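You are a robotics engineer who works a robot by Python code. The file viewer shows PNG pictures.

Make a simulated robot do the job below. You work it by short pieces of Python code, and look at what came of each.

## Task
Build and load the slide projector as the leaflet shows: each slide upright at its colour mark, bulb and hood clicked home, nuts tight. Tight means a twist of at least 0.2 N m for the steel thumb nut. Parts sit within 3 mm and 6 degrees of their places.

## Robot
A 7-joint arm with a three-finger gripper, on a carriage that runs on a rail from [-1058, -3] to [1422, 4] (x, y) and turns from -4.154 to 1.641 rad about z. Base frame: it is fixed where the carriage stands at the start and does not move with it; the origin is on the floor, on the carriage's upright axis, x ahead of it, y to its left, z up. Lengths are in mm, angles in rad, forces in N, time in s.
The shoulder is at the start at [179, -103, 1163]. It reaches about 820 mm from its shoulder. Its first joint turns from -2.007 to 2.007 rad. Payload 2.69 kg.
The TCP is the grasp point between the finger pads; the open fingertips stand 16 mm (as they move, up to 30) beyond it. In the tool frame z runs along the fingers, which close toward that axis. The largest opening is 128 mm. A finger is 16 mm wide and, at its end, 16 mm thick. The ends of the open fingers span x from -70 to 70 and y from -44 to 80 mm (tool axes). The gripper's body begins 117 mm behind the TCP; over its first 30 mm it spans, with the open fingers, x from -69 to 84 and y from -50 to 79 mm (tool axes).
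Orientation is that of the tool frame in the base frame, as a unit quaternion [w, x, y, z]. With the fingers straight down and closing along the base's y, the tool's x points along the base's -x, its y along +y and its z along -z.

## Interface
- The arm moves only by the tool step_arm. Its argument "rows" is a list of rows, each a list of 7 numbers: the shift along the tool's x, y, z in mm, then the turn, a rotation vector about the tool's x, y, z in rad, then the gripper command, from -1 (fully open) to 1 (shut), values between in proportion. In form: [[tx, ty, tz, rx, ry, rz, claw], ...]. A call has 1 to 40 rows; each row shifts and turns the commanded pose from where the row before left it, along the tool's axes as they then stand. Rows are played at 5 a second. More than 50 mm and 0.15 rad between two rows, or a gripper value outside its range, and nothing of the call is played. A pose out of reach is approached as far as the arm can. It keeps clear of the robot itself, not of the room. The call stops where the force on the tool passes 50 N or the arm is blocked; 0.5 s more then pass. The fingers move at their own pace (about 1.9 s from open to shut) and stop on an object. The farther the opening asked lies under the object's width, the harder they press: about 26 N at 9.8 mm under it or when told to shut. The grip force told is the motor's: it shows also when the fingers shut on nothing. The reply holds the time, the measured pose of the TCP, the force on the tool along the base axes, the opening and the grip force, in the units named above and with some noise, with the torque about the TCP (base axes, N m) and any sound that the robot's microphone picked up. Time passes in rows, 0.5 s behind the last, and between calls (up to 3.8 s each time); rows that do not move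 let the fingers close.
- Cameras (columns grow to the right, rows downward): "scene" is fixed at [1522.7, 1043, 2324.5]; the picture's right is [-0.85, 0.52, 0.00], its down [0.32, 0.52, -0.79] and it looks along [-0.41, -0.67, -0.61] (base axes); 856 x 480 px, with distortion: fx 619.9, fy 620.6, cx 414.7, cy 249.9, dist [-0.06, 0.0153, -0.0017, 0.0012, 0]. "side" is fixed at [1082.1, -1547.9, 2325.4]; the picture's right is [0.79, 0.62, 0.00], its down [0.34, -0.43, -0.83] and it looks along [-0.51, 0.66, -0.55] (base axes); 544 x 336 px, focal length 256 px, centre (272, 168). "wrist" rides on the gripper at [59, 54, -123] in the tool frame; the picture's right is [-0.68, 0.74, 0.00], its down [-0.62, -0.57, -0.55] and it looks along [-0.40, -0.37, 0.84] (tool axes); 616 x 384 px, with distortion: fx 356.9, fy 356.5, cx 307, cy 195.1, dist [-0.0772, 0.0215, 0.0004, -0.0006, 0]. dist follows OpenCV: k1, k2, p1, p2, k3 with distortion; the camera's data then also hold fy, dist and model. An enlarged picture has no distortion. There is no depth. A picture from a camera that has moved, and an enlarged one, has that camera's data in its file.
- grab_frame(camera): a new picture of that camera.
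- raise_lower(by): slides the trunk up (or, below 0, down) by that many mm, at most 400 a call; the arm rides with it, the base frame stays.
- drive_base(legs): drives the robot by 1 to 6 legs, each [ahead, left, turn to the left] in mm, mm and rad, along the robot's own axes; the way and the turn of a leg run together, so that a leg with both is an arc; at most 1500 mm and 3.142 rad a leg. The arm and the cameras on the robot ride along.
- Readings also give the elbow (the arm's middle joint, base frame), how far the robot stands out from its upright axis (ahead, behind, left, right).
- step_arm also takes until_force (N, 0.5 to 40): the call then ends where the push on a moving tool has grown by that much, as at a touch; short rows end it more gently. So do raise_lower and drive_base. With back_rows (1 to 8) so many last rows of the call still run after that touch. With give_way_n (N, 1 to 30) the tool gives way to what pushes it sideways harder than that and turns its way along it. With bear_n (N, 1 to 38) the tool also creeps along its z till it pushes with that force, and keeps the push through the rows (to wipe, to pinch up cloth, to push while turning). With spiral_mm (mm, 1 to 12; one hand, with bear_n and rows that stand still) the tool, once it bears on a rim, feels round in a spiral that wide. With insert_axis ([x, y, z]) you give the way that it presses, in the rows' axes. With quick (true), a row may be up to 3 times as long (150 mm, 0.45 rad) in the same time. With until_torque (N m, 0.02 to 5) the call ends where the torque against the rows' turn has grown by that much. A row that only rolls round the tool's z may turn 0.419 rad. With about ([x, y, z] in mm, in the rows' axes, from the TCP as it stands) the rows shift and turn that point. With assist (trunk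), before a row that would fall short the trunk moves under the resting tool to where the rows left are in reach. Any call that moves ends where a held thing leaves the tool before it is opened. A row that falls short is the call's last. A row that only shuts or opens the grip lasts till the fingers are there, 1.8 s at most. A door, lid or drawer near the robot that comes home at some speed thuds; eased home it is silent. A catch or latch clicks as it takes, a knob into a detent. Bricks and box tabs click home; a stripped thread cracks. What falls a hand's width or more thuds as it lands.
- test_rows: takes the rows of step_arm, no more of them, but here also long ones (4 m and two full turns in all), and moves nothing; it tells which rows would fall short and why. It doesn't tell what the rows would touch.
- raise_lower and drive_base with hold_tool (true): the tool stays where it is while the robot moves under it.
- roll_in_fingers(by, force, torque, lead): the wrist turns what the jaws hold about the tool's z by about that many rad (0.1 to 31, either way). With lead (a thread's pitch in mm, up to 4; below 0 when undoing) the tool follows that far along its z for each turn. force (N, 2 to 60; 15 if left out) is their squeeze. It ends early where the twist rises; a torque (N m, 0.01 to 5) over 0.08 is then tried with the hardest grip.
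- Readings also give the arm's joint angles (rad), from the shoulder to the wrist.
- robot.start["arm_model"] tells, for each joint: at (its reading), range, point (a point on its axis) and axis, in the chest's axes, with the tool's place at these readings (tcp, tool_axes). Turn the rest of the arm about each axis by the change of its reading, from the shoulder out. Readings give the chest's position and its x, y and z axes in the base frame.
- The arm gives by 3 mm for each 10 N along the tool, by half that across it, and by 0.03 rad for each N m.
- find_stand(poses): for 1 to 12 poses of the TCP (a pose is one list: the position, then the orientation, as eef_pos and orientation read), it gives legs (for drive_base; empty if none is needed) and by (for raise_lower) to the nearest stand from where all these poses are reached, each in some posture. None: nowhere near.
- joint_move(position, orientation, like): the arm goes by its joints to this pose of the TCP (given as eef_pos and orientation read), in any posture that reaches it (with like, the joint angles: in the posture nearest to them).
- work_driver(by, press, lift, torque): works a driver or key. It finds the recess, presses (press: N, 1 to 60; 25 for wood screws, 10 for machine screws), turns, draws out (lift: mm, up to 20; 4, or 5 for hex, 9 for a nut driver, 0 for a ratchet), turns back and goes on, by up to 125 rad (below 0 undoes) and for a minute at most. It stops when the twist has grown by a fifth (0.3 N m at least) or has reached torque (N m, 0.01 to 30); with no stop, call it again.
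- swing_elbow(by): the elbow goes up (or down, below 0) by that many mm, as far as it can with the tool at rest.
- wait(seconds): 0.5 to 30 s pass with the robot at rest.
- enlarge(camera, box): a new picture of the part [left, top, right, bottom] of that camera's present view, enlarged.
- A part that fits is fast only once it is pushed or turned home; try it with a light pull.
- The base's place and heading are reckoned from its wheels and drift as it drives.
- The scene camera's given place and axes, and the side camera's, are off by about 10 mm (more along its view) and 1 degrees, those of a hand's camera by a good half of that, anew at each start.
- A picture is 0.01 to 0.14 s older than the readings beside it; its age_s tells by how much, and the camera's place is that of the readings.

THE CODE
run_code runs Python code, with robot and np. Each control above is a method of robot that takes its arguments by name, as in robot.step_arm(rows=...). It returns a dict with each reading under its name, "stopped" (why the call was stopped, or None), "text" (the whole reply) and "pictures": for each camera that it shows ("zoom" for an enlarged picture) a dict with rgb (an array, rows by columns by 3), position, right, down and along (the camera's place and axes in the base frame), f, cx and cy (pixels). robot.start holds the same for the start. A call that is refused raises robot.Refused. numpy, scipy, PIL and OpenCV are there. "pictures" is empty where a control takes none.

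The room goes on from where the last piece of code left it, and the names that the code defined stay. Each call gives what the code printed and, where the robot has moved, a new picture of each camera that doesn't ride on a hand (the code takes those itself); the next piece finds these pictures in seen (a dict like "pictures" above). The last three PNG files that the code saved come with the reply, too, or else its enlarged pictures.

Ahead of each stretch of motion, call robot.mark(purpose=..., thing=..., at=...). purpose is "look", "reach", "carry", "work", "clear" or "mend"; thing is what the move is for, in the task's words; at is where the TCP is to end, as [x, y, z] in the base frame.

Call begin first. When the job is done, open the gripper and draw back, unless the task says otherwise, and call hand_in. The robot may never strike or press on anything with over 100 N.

Request:
begin()

```text
The code runs in /workdir/runs/start0.
time: 0.0
eef_pos: [299.7, -352.2, 1132.2]
orientation: [0.0, 0.0, 1.0, -0.001]
force: [0.5, 0.2, -1.0]
ft_torque: [-0.02, -0.01, 0.03]
grip_width: 127.9
grip_force: 0.0
joint angles: [0.714, 0.41, 0.044, 1.92, -0.396, 1.395, -1.52]
elbow: [197.5, -143.4, 1469.2]
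trunk travel left (down, up): [-800.0, 190.0]
robot x, y, heading: [-1.2, 0.8, 0.001]
stands out: [1632.0, 1268.0, 226.0, 403.0]
chest position: [-0.6, -0.6, 1183.3]
chest axes: [[1.0, 0.0, 0.0], [0.0, 1.0, 0.0], [0.0, 0.0, 1.0]]
at 0 s; pictures: scene, side
```

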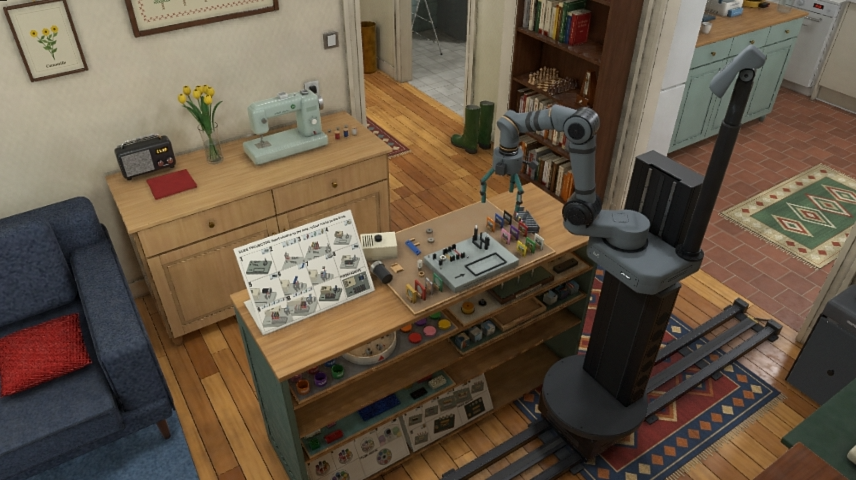

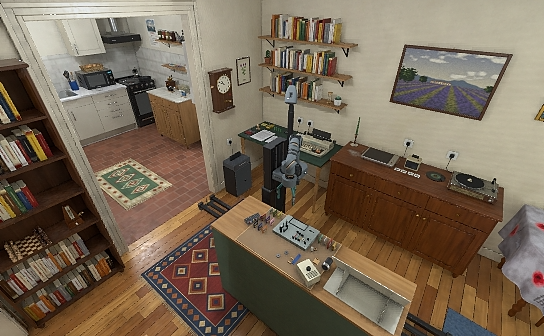

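```python
from PIL import Image
import cv2
def sv(p,name):
    Image.fromarray(p['rgb']).save(name)
print(robot.start.keys())
print(robot.start['arm_model'])
r=robot.enlarge(camera='scene',box=[228,200,388,340]); z=r['pictures']['zoom']; print({k:(v if k!='rgb' else v.shape) for k,v in z.items()}); sv(z,'a.png')
r=robot.enlarge(camera='scene',box=[355,190,565,320]); z=r['pictures']['zoom']; sv(z,'b.png')
r=robot.grab_frame(camera='wrist'); z=r['pictures']['wrist']; sv(z,'c.png');print({k:(v if k!='rgb' else v.shape) for k,v in z.items()})
```

```text
dict_keys(['stopped', 'text', 'time', 'eef_pos', 'orientation', 'force', 'ft_torque', 'grip_width', 'grip_force', 'joint angles', 'elbow', 'trunk travel left (down, up)', 'robot x, y, heading', 'stands out', 'chest position', 'chest axes', 'pictures', 'arm_model'])
{'at': [0.71297, 0.4105, 0.04328, 1.91899, -0.39671, 1.39452, -1.52036], 'range': [[-1.95477, 1.95477], [-2.35619, 2.35619], [-0.31416, 2.70526], [0.03491, 2.56563], [-2.86234, 2.86234], [-2.86234, 2.86234], [-3.00197, 3.00197]], 'point': [[60.0, 0.0, -100.0], [178.8, -102.7, -20.0], [178.8, -102.7, 0.0], [199.3, -145.5, 285.4], [234.9, -219.8, 289.4], [298.3, -351.9, 228.9], [298.3, -351.9, 158.9]], 'axis': [[0.0, 0.0, -1.0], [0.0, 0.0, -1.0], [0.9016, 0.4325, 0.0], [0.9016, 0.4325, 0.0], [0.3998, -0.8334, -0.3816], [0.8649, 0.0437, -0.5001], [0.0001, 0.0, -1.0]], 'slides': [False, False, False, False, False, False, False], 'tcp': [298.3, -351.9, -51.1], 'tool_axes': [[-1.0, 0.0, 0.0], [0.0, 1.0, 0.0], [0.0001, 0.0, -1.0]]}
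{'position': array([1522.7, 1043. , 2324.5]), 'right': array([-0.8533,  0.5215,  0.    ]), 'down': array([ 0.3196,  0.5229, -0.7902]), 'along': array([-0.4121, -0.6742, -0.6128]), 'f': 2108.4, 'cx': 793.5, 'cy': 170.2, 'age_s': 0.033, 'rgb': (479, 856, 3)}
{'position': array([ 239.8, -295.3, 1253.4]), 'right': array([ 0.6766,  0.7363, -0.0009]), 'down': array([ 0.6162, -0.5655,  0.548 ]), 'along': array([ 0.403 , -0.3713, -0.8365]), 'f': 356.9, 'cx': 307.0, 'cy': 195.1, 'fy': 356.5, 'dist': array([-0.0772,  0.0215,  0.0004, -0.0006,  0.    ]), 'model': 'radial', 'age_s': 0.045, 'rgb': (384, 616, 3)}
at 0 s; pictures: a.png, b.png, c.png
```

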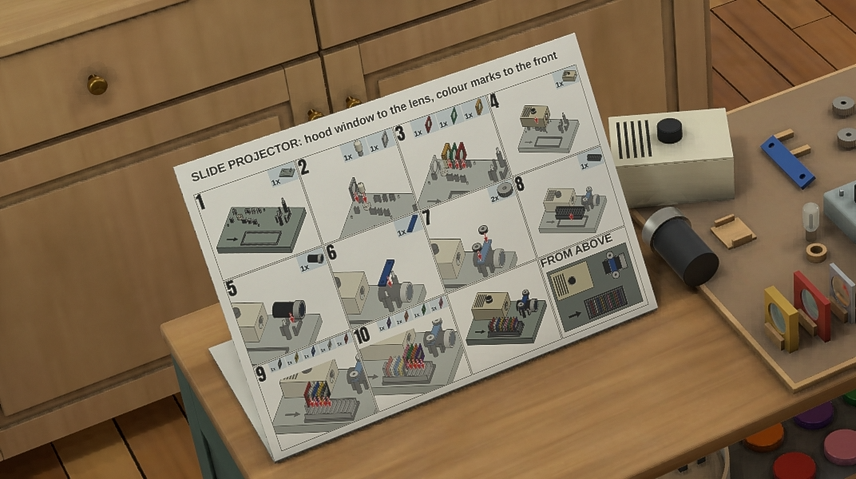

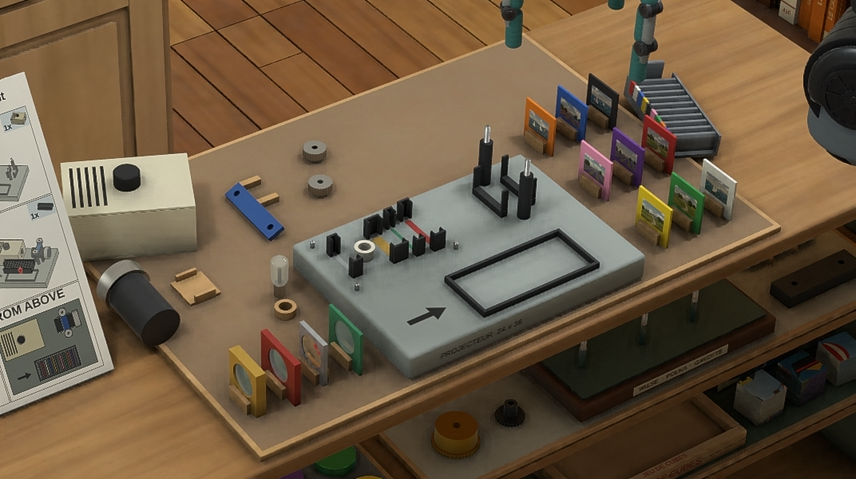

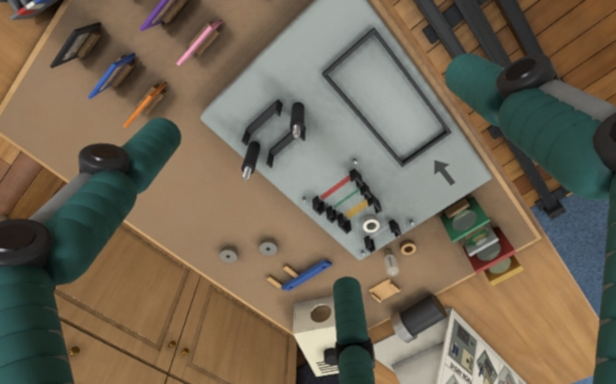

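```python
def zoom(cam,box,name=None,up=1):
    r=robot.enlarge(camera=cam,box=box); z=r['pictures']['zoom']
    if name:
        im=Image.fromarray(z['rgb'])
        if up!=1: im=im.resize((int(im.width*up),int(im.height*up)),Image.LANCZOS)
        im.save(name)
    return z
z=zoom('scene',[230,220,300,290],'a.png',2);print(z['f'],z['rgb'].shape)
z=zoom('scene',[295,205,365,275],'b.png',2)
z=zoom('scene',[245,270,315,340],'c.png',2)
```

```text
4224.4 (479, 856, 3)
at 0 s; pictures: a.png, b.png, c.png
```

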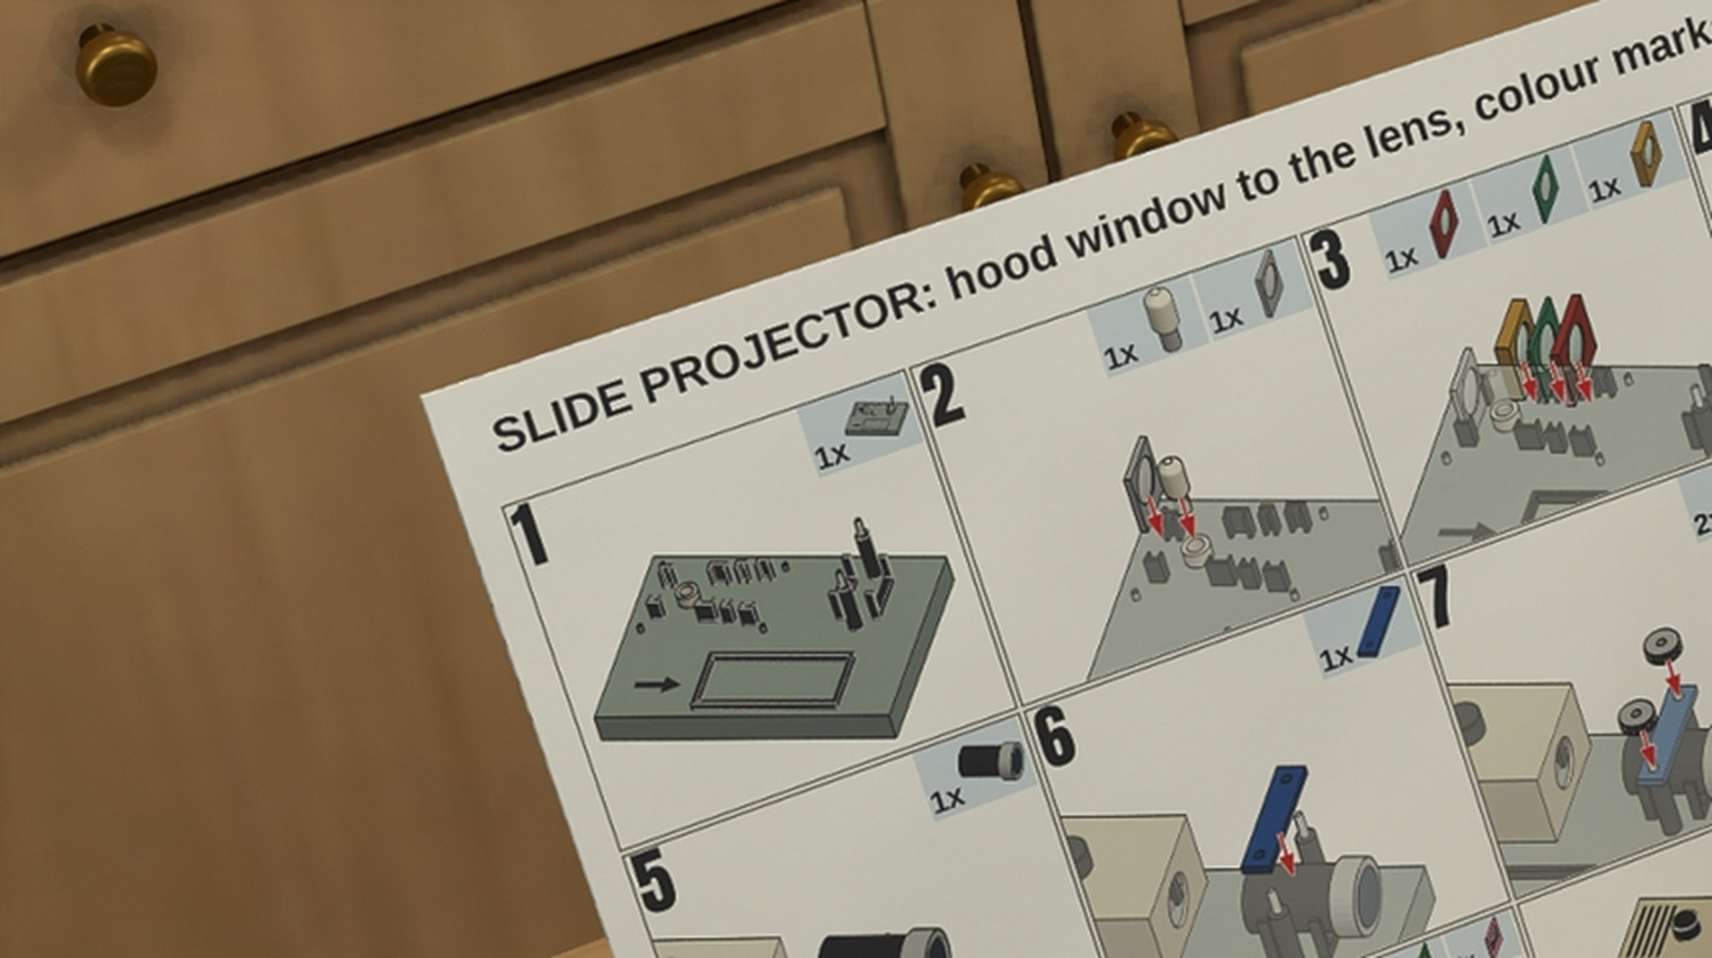

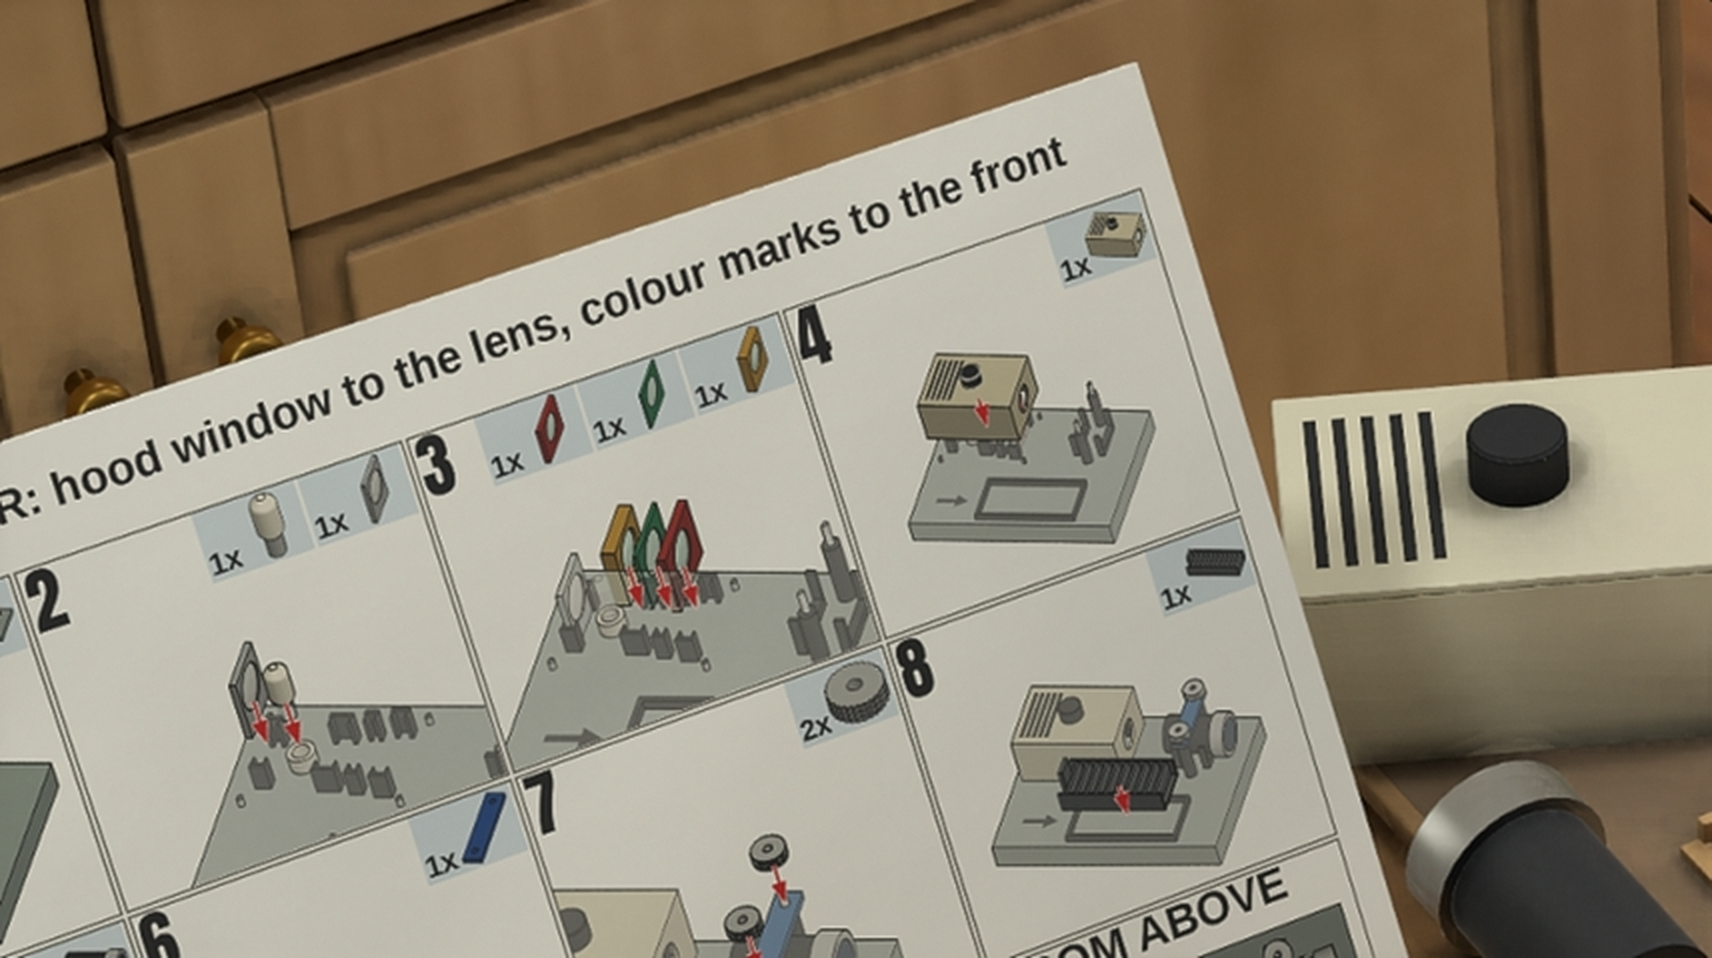

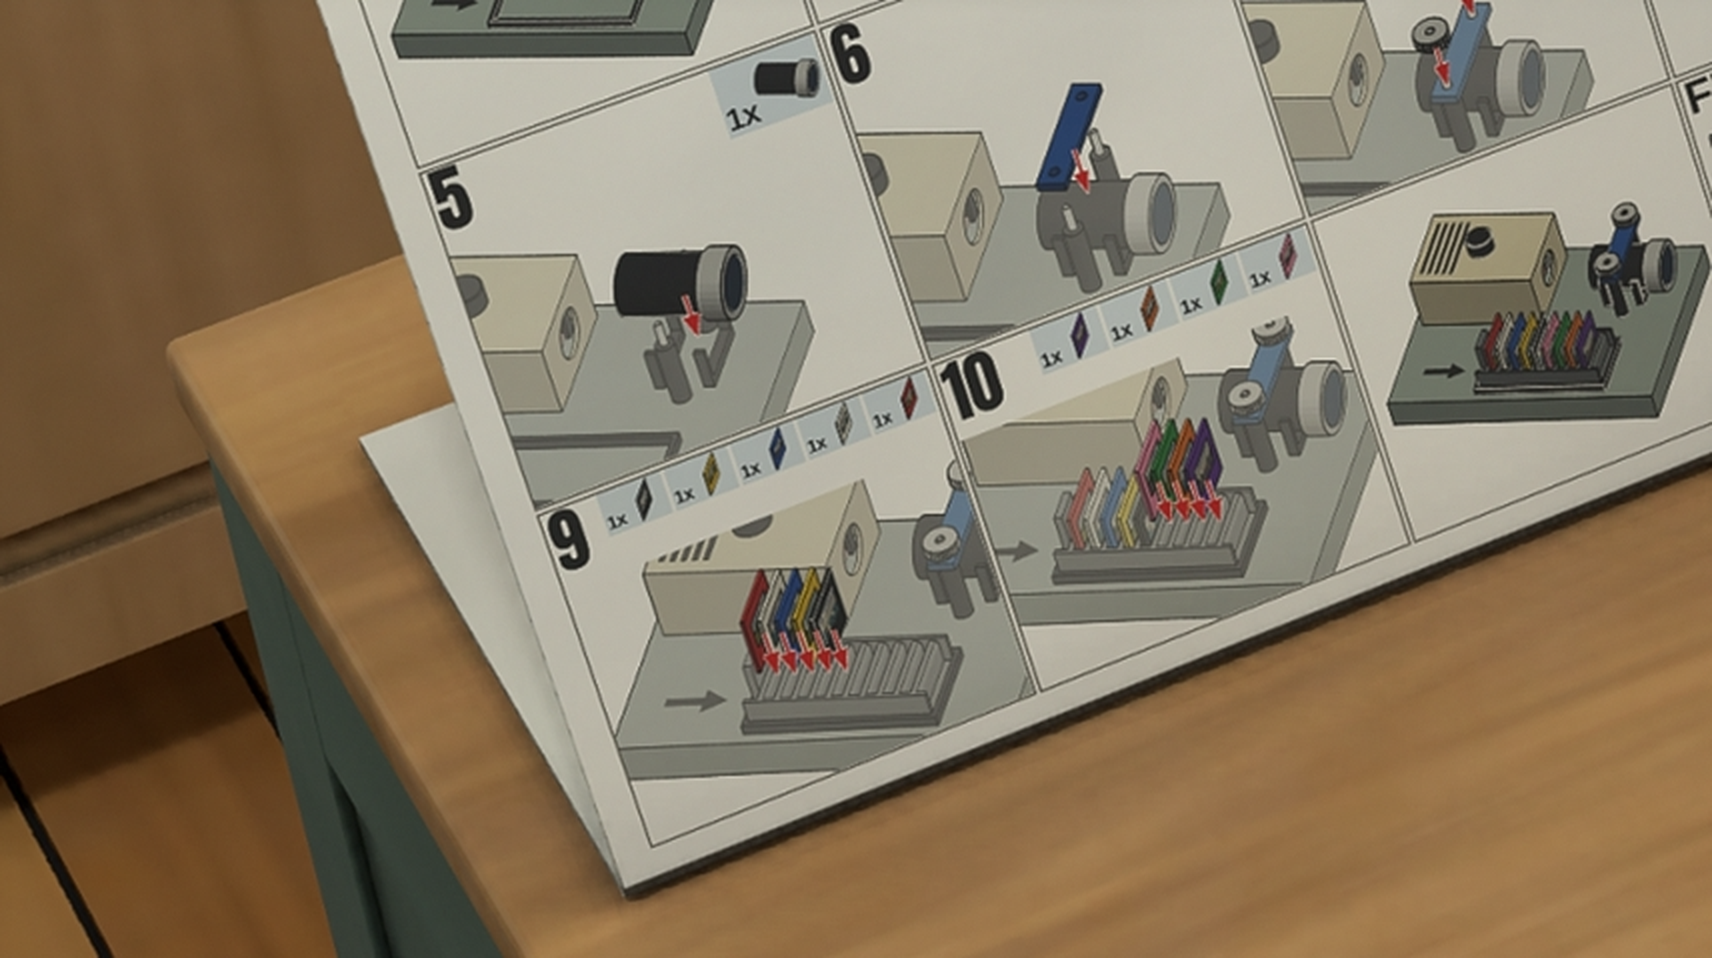

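```python
z=zoom('scene',[310,255,390,315],'a.png',2)
z=zoom('scene',[355,225,455,305],'b.png',2)
z=zoom('scene',[455,195,565,275],'c.png',2)
```

```text
at 0 s; pictures: a.png, b.png, c.png
```

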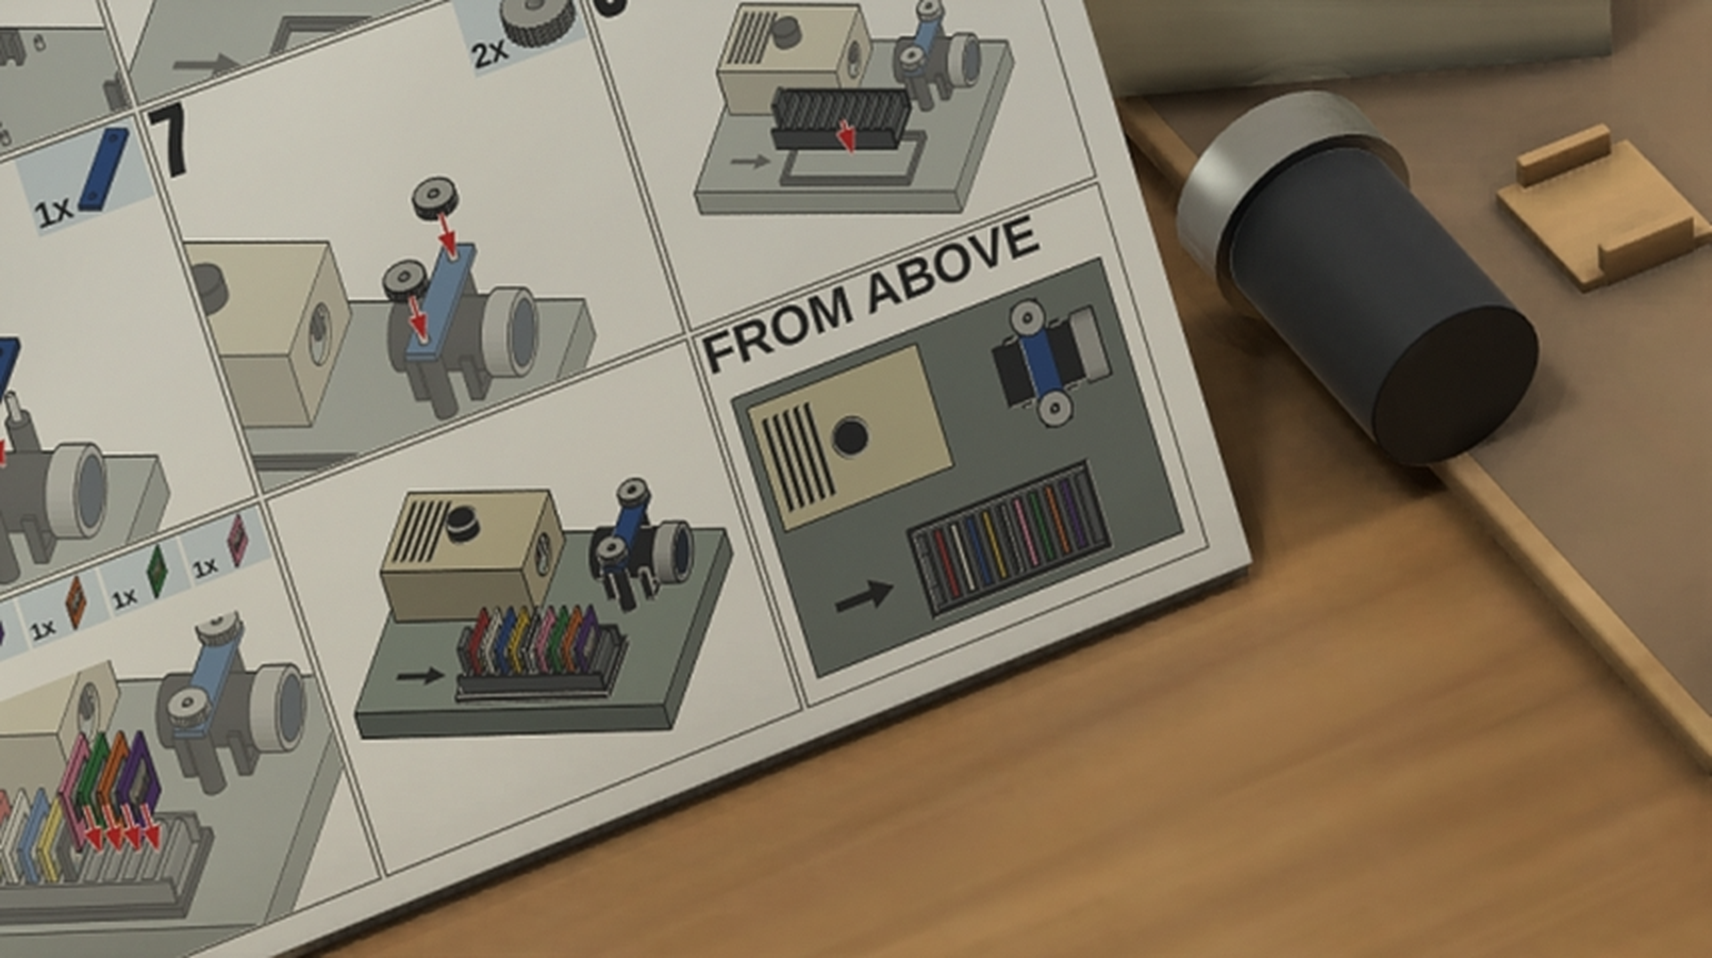

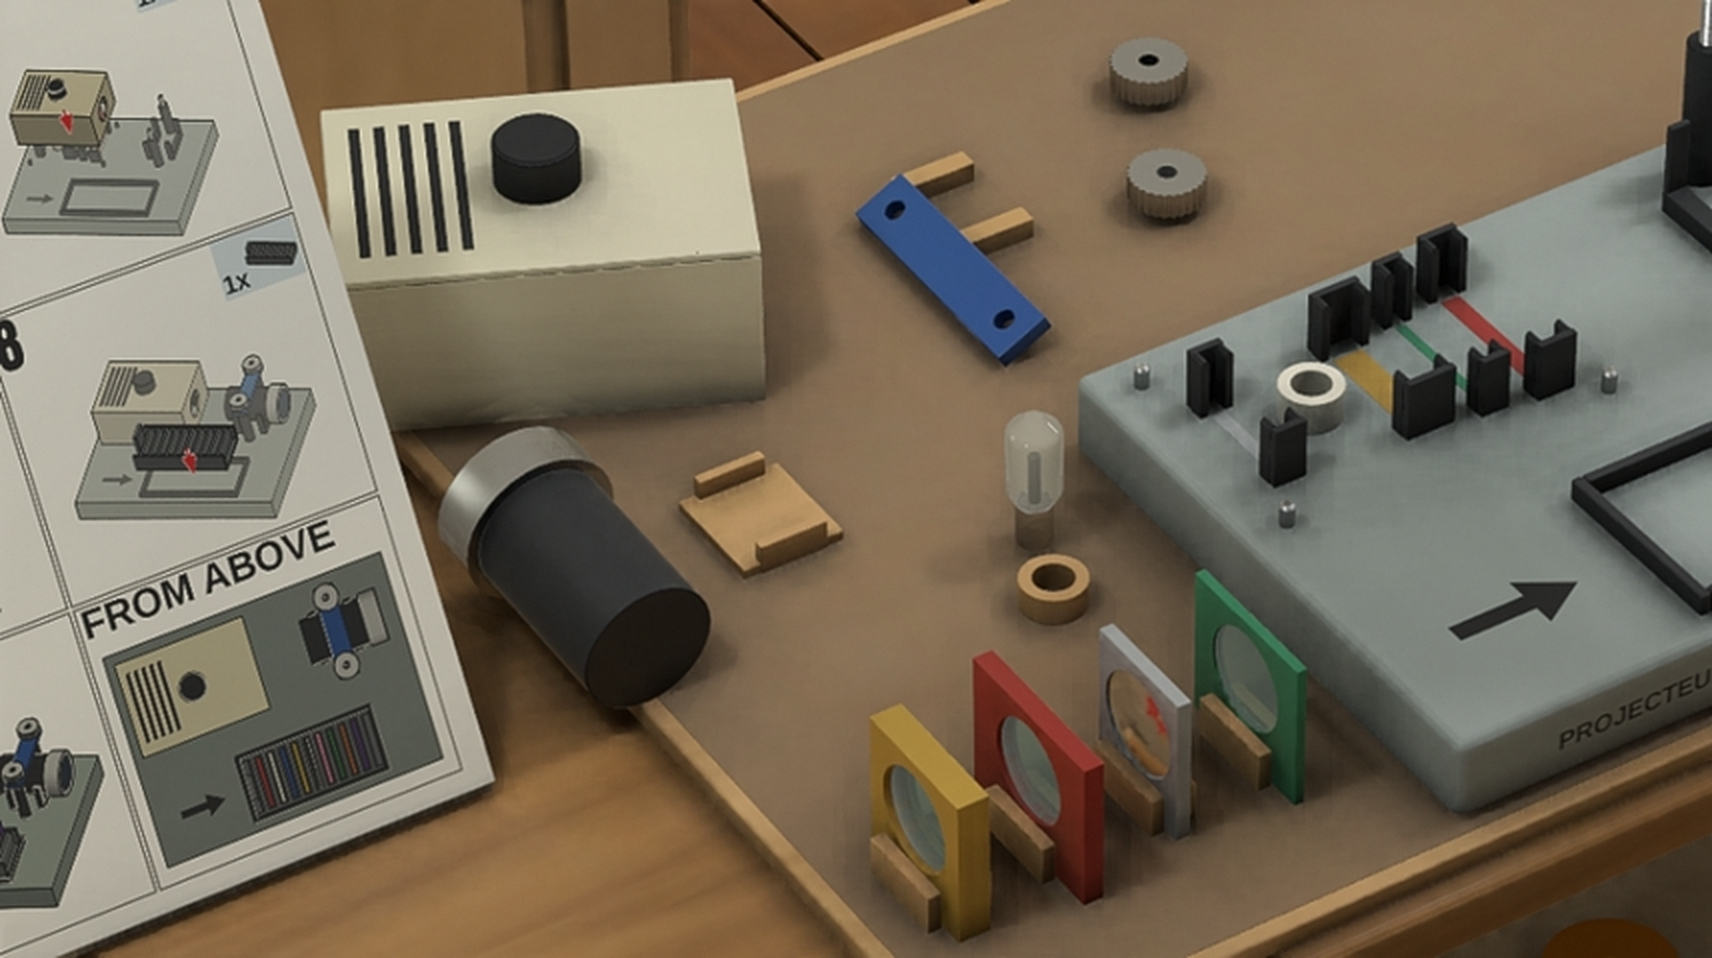

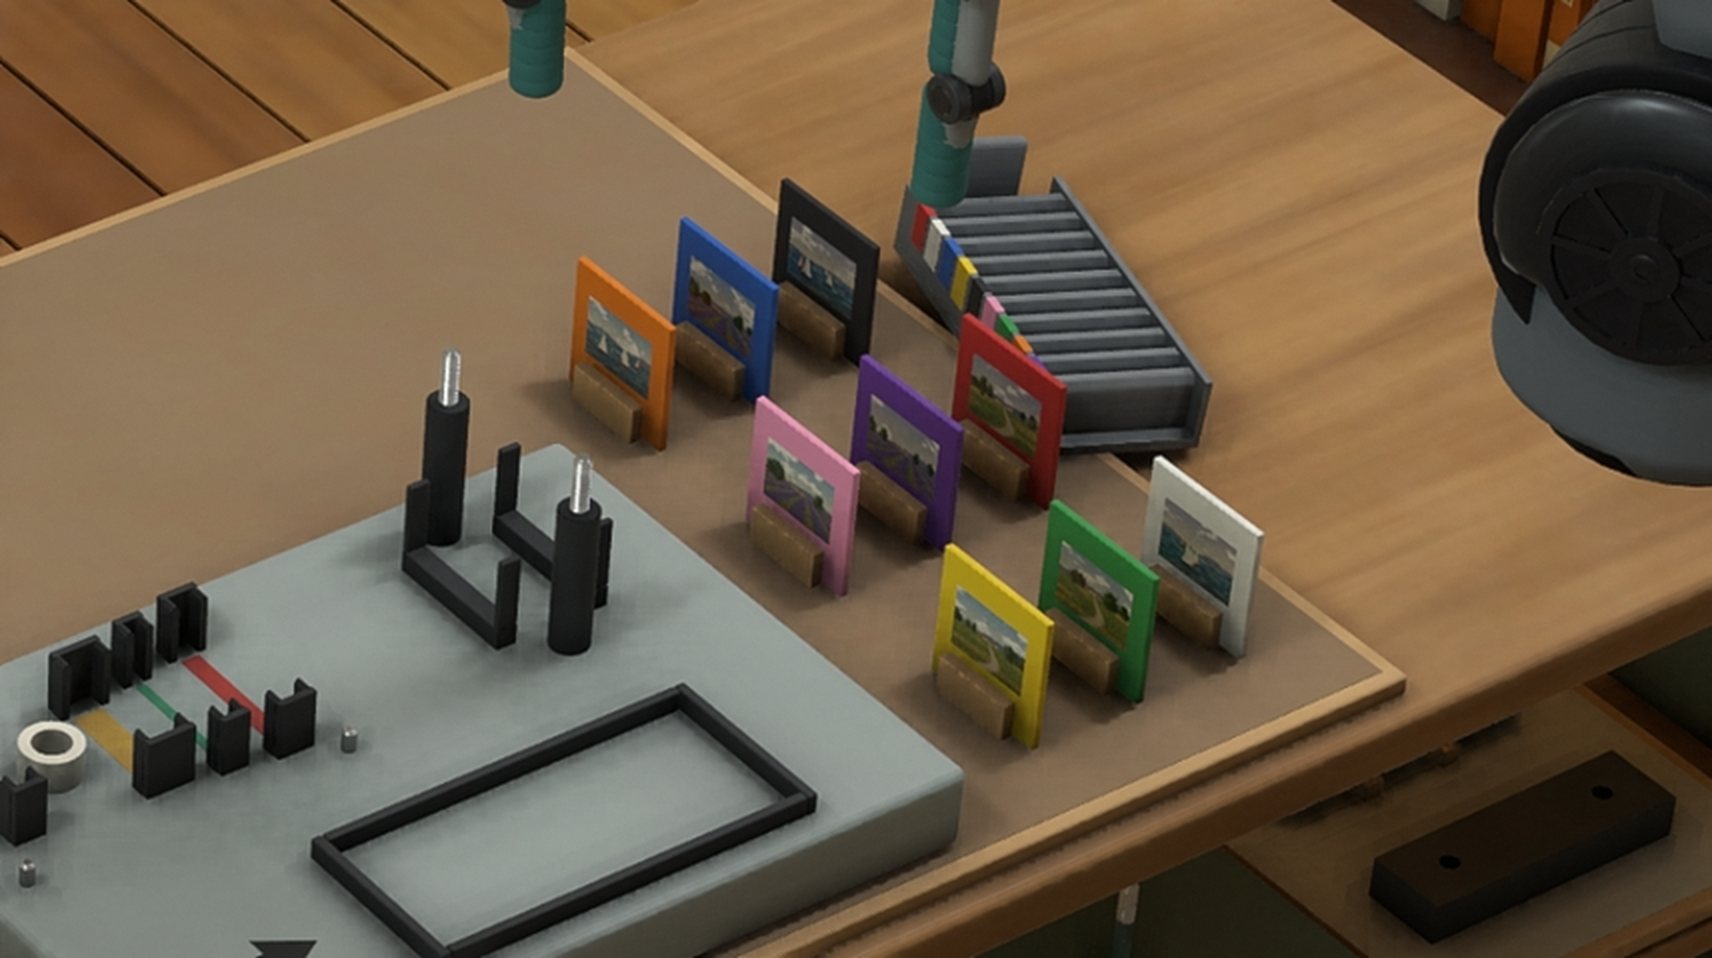

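```python
z=zoom('side',[235,195,345,295],'a.png',2); print(z['f'])
z=zoom('wrist',[190,0,510,280],'b.png',2); print({k:(v if k!='rgb' else v.shape) for k,v in z.items()})
z=zoom('scene',[470,140,550,220],'c.png',2)
```

```text
861.2
{'position': array([ 239.8, -295.3, 1253.4]), 'right': array([ 0.6766,  0.7363, -0.0009]), 'down': array([ 0.6162, -0.5655,  0.548 ]), 'along': array([ 0.403 , -0.3713, -0.8365]), 'f': 470.8, 'cx': 247.3, 'cy': 269.6, 'age_s': 0.045, 'rgb': (385, 616, 3)}
at 0 s; pictures: a.png, b.png, c.png
```

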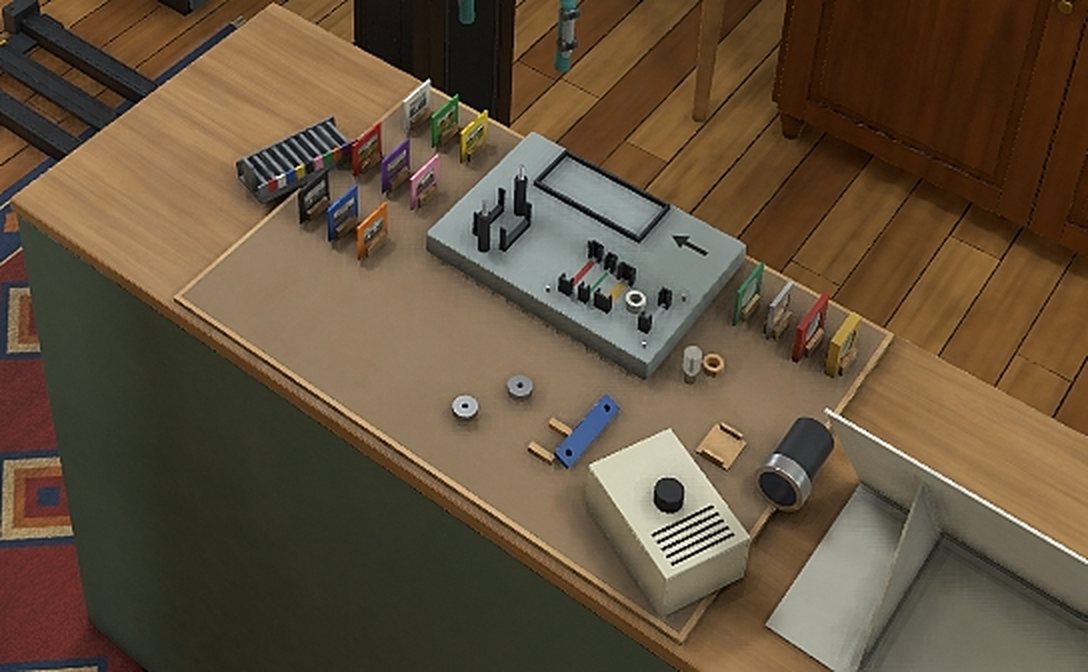

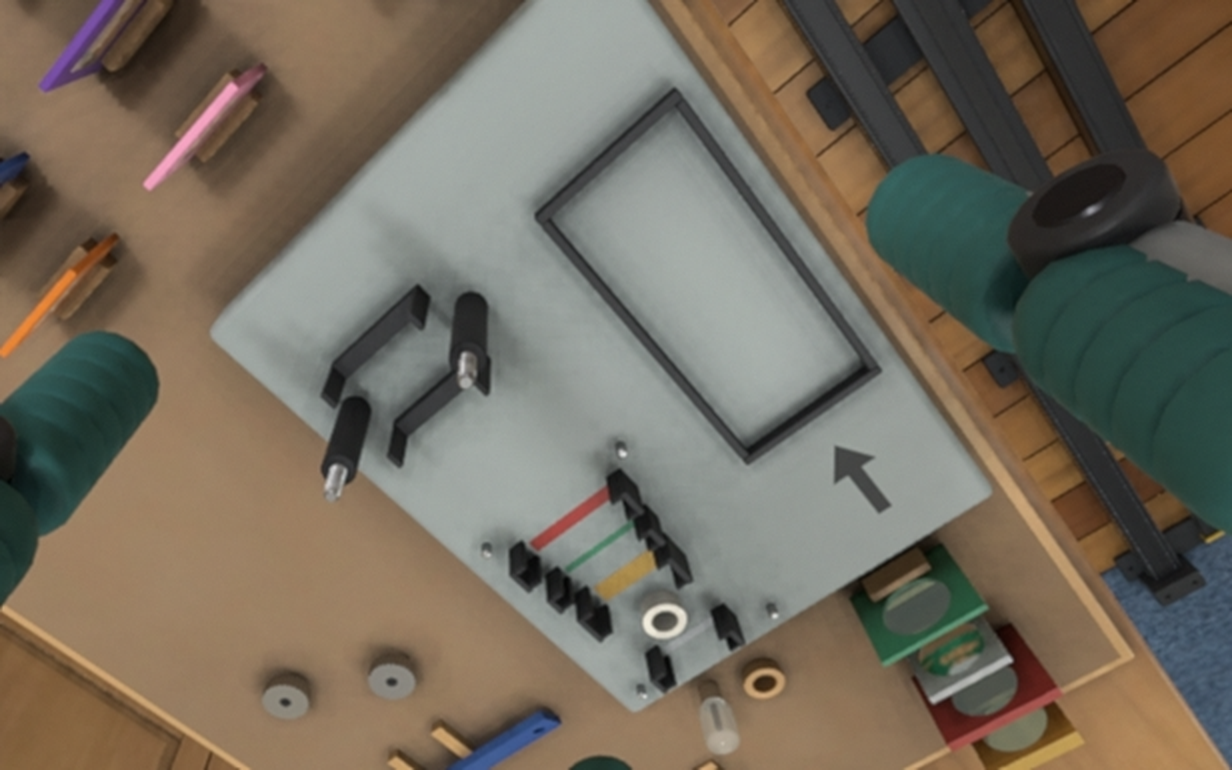

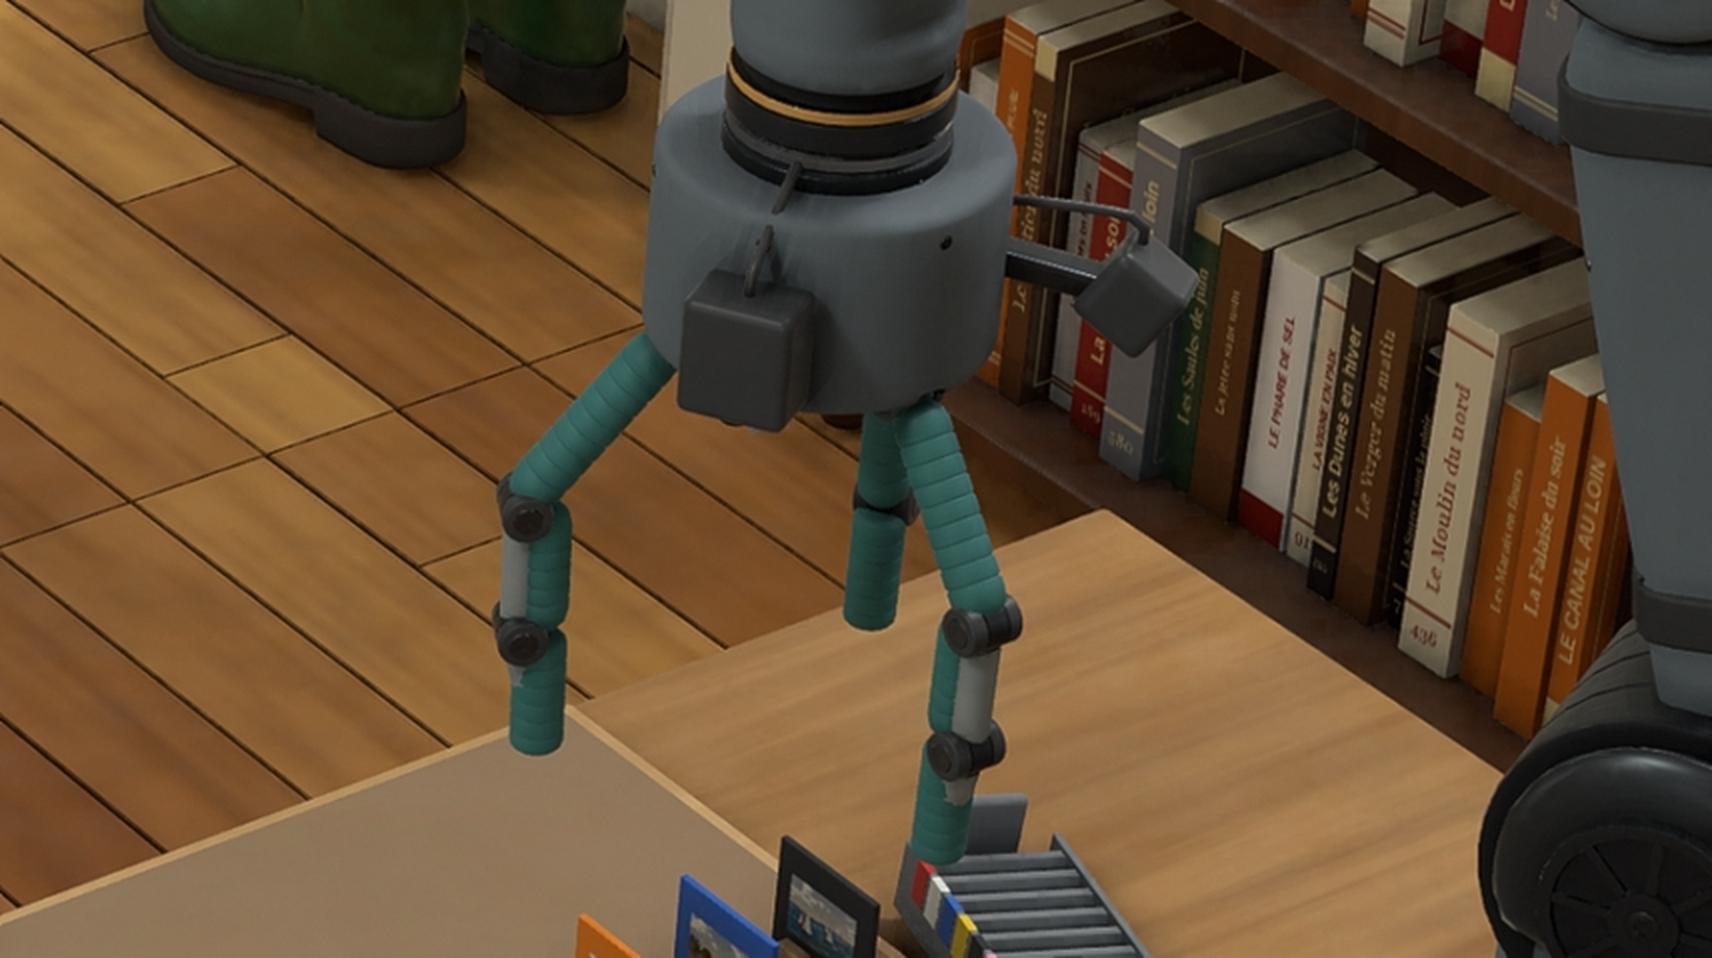

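```python
import time, pickle
from scipy.spatial.transform import Rotation as Rot
from scipy.optimize import least_squares
np.set_printoptions(precision=2,suppress=True,linewidth=160)
def q2R(q): return Rot.from_quat([q[1],q[2],q[3],q[0]]).as_matrix()
def R2q(R):
    q=Rot.from_matrix(R).as_quat(); return [float(q[3]),float(q[0]),float(q[1]),float(q[2])]
t=time.time()
r=robot.enlarge(camera='wrist',box=[300,140,454,236]); print(time.time()-t); print(r['text']); print(r.keys())
z=r['pictures']['zoom']; print({k:(v if k!='rgb' else v.shape) for k,v in z.items()})
Image.fromarray(z['rgb']).resize((1232,770),Image.LANCZOS).save('a.png')
print(robot.start['eef_pos'],robot.start['orientation'])
```

```text
0.8865976333618164
3.94 times; it has an f, cx and cy of its own
dict_keys(['stopped', 'text', '3.94 times; it has an f, cx and cy of its own', 'pictures'])
{'position': array([ 239.8, -295.3, 1253.4]), 'right': array([ 0.68,  0.74, -0.  ]), 'down': array([ 0.62, -0.57,  0.55]), 'along': array([ 0.4 , -0.37, -0.84]), 'f': 1405.6, 'cx': 27.7, 'cy': 221.0, 'age_s': 0.045, 'rgb': (385, 616, 3)}
[299.7, -352.2, 1132.2] [0.0, 0.0, 1.0, -0.001]
at 0 s; pictures: a.png
```

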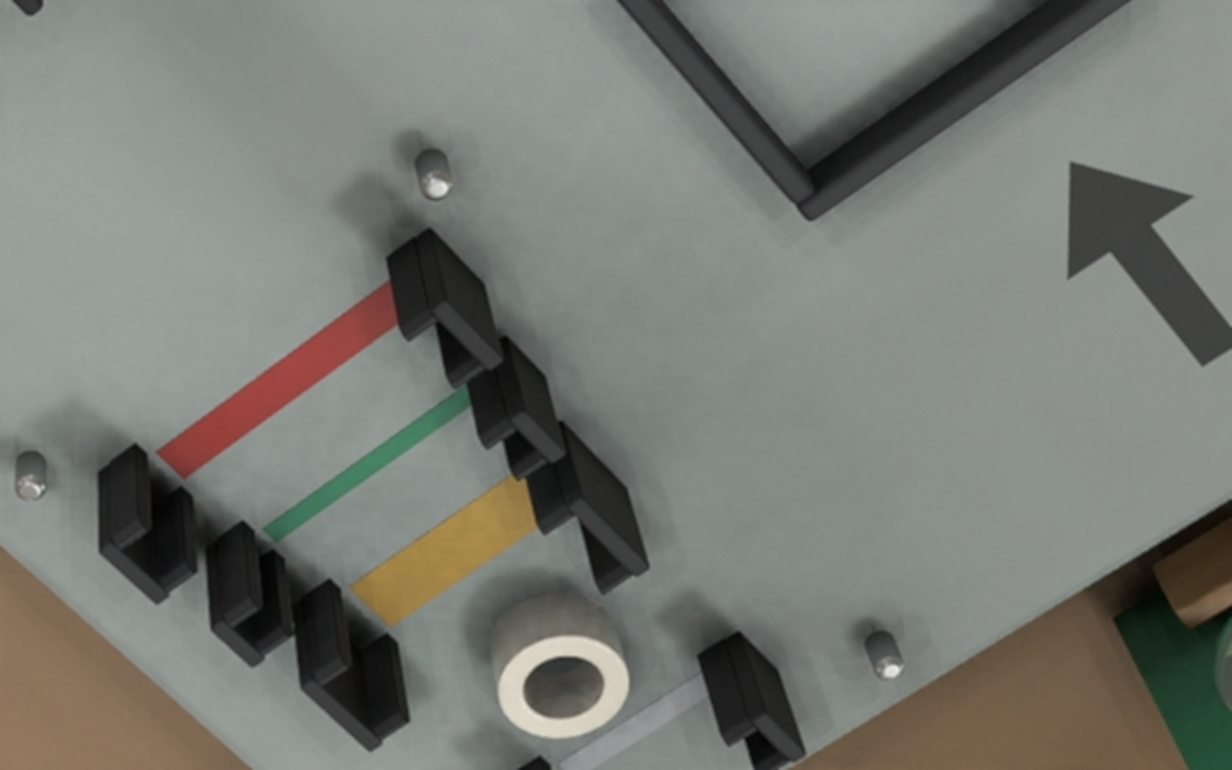

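```python
lib=r'''
import numpy as np, cv2, pickle, time
from PIL import Image, ImageDraw
from scipy.spatial.transform import Rotation as Rot
from scipy.optimize import least_squares
SZ={'wrist':(616,384),'scene':(856,480),'side':(544,336)}
def mosaic(cam,box=None,s=4):
    W,H=SZ[cam]
    if box is None: box=[0,0,W,H]
    tw,th=W/s,H/s
    nx=max(1,int(np.ceil((box[2]-box[0]-tw*0.04)/(tw*0.96)-1e-6))); ny=max(1,int(np.ceil((box[3]-box[1]-th*0.04)/(th*0.96)-1e-6)))
    xs=np.linspace(box[0],box[2]-tw,nx) if nx>1 else [(box[0]+box[2]-tw)/2]
    ys=np.linspace(box[1],box[3]-th,ny) if ny>1 else [(box[1]+box[3]-th)/2]
    T=[]
    for y in ys:
        for x in xs:
            x=min(max(x,0),W-tw); y=min(max(y,0),H-th)
            T.append(robot.enlarge(camera=cam,box=[int(round(x)),int(round(y)),int(round(x+tw)),int(round(y+th))])['pictures']['zoom'])
    f=max(t['f'] for t in T)
    u0=min(-t['cx']/t['f'] for t in T);v0=min(-t['cy']/t['f'] for t in T)
    u1=max((t['rgb'].shape[1]-t['cx'])/t['f'] for t in T);v1=max((t['rgb'].shape[0]-t['cy'])/t['f'] for t in T)
    cx,cy=-u0*f,-v0*f; w,h=int((u1-u0)*f),int((v1-v0)*f)
    acc=np.zeros((h,w,3),np.float32); wt=np.zeros((h,w),np.float32)
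    for t in T:
        k=f/t['f']; hh,ww=t['rgb'].shape[:2]
        # continuous coords: pixel centre i at i+0.5
        M=np.array([[k,0,cx-0.5+k*(0.5-t['cx'])],[0,k,cy-0.5+k*(0.5-t['cy'])]])
        wx=np.minimum(np.arange(ww)+1,ww-np.arange(ww)).clip(0,30);wy=np.minimum(np.arange(hh)+1,hh-np.arange(hh)).clip(0,30)
        m=(wy[:,None]*wx[None,:]).astype(np.float32)
        mm=cv2.warpAffine(m,M,(w,h),flags=cv2.INTER_LINEAR)
        acc+=cv2.warpAffine(t['rgb'].astype(np.float32),M,(w,h),flags=cv2.INTER_CUBIC,borderMode=cv2.BORDER_REPLICATE)*mm[...,None]; wt+=mm
    img=(acc/np.maximum(wt,1e-6)[...,None]).clip(0,255).astype(np.uint8)
    P=np.mean([t['position'] for t in T],0)
    R=np.mean([np.array([t['right'],t['down'],t['along']]).T for t in T],0); U,_,Vt=np.linalg.svd(R); R=U@Vt
    return dict(cam=cam,img=img,P=P,R=R,f=f,cx=cx,cy=cy,spread=np.ptp([t['position'] for t in T],axis=0))
V={}
CAL={'wrist':np.zeros(6),'scene':np.zeros(6),'side':np.zeros(6)}   # shift (cam axes), rotvec (cam axes)
def campose(v,cal=None):
    c=(cal or CAL)[v['cam']]
    P=v['P']+v['R']@c[:3]; R=v['R']@Rot.from_rotvec(c[3:]).as_matrix()
    if 'fix' in v and cal is None:
        P=P+v['fix'][:3]; R=Rot.from_rotvec(v['fix'][3:]).as_matrix()@R
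    return P,R
def proj(v,X,cal=None):
    P,R=campose(v,cal); Y=(np.asarray(X,float)-P)@R
    return np.stack([v['cx']+v['f']*Y[...,0]/Y[...,2],v['cy']+v['f']*Y[...,1]/Y[...,2]],-1)
def ray(v,uv,cal=None):
    P,R=campose(v,cal); d=R@np.array([(uv[0]-v['cx'])/v['f'],(uv[1]-v['cy'])/v['f'],1]); return P,d/np.linalg.norm(d)
def atz(v,uv,z):
    P,d=ray(v,uv); return P+d*(z-P[2])/d[2]
def tri(obs):
    A=np.zeros((3,3));b=np.zeros(3);rs=[]
    for n,uv in obs.items():
        P,d=ray(V[n],uv);M=np.eye(3)-np.outer(d,d);A+=M;b+=M@P;rs.append((P,M))
    X=np.linalg.solve(A,b); return X,[round(float(np.linalg.norm(M@(X-P))),2) for P,M in rs]
def show(v,box=None,name='a.png',W=1400,grid=None,lines=(),pts=(),gam=1.0):
    if isinstance(v,str): v=V[v]
    h,w=v['img'].shape[:2]
    if box is None: box=[0,0,w,h]
    k=min(W/(box[2]-box[0]),W*0.72/(box[3]-box[1]))
    M=np.array([[k,0,k*(0.5-box[0])-0.5],[0,k,k*(0.5-box[1])-0.5]])
    src=v['img']
    if k<0.8: src=cv2.GaussianBlur(src,(0,0),0.4/k)
    im=cv2.warpAffine(src,M,(int(k*(box[2]-box[0])),int(k*(box[3]-box[1]))),flags=cv2.INTER_CUBIC)
    if gam!=1: im=(255*(im/255.)**gam).astype(np.uint8)
    im=Image.fromarray(im);d=ImageDraw.Draw(im)
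    if grid:
        for x in range(int(np.ceil(box[0]/grid))*grid,int(box[2]),grid):
            d.line([((x-box[0])*k,0),((x-box[0])*k,8)],fill='yellow');d.text(((x-box[0])*k+2,8),str(x),fill='yellow')
        for y in range(int(np.ceil(box[1]/grid))*grid,int(box[3]),grid):
            d.line([(0,(y-box[1])*k),(8,(y-box[1])*k)],fill='yellow');d.text((10,(y-box[1])*k-5),str(y),fill='yellow')
    for L in lines:
        col='lime'
        if isinstance(L,tuple): L,col=L
        uv=(proj(v,L)-box[:2])*k-0.5; d.line([tuple(p) for p in uv],fill=col)
    for p in pts:
        uv=(proj(v,p)-box[:2])*k-0.5; d.line([(uv[0]-6,uv[1]),(uv[0]+6,uv[1])],fill='red');d.line([(uv[0],uv[1]-6),(uv[0],uv[1]+6)],fill='red')
    im.save(name); return k
'''
open('lib1.py','w').write(lib); exec(lib)
V['w0']=mosaic('wrist',None,4)
V['sc0']=mosaic('scene',[355,180,565,320],6)
V['sd0']=mosaic('side',[240,195,340,290],6)
for n in V: print(n,V[n]['img'].shape,V[n]['f'],V[n]['spread'])
print(show('w0',None,'a.png',1600),show('sc0',None,'b.png',1600),show('sd0',None,'c.png',1400))
```

```text
w0 (1632, 2612, 3) 1419.8 [0. 0. 0.]
sc0 (840, 1260, 3) 3708.3 [0. 0. 0.]
sd0 (569, 597, 3) 1532.3 [0. 0. 0.]
0.6125574272588055 1.2698412698412698 1.7715289982425309
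at 0 s; pictures: a.png, b.png, c.png
```

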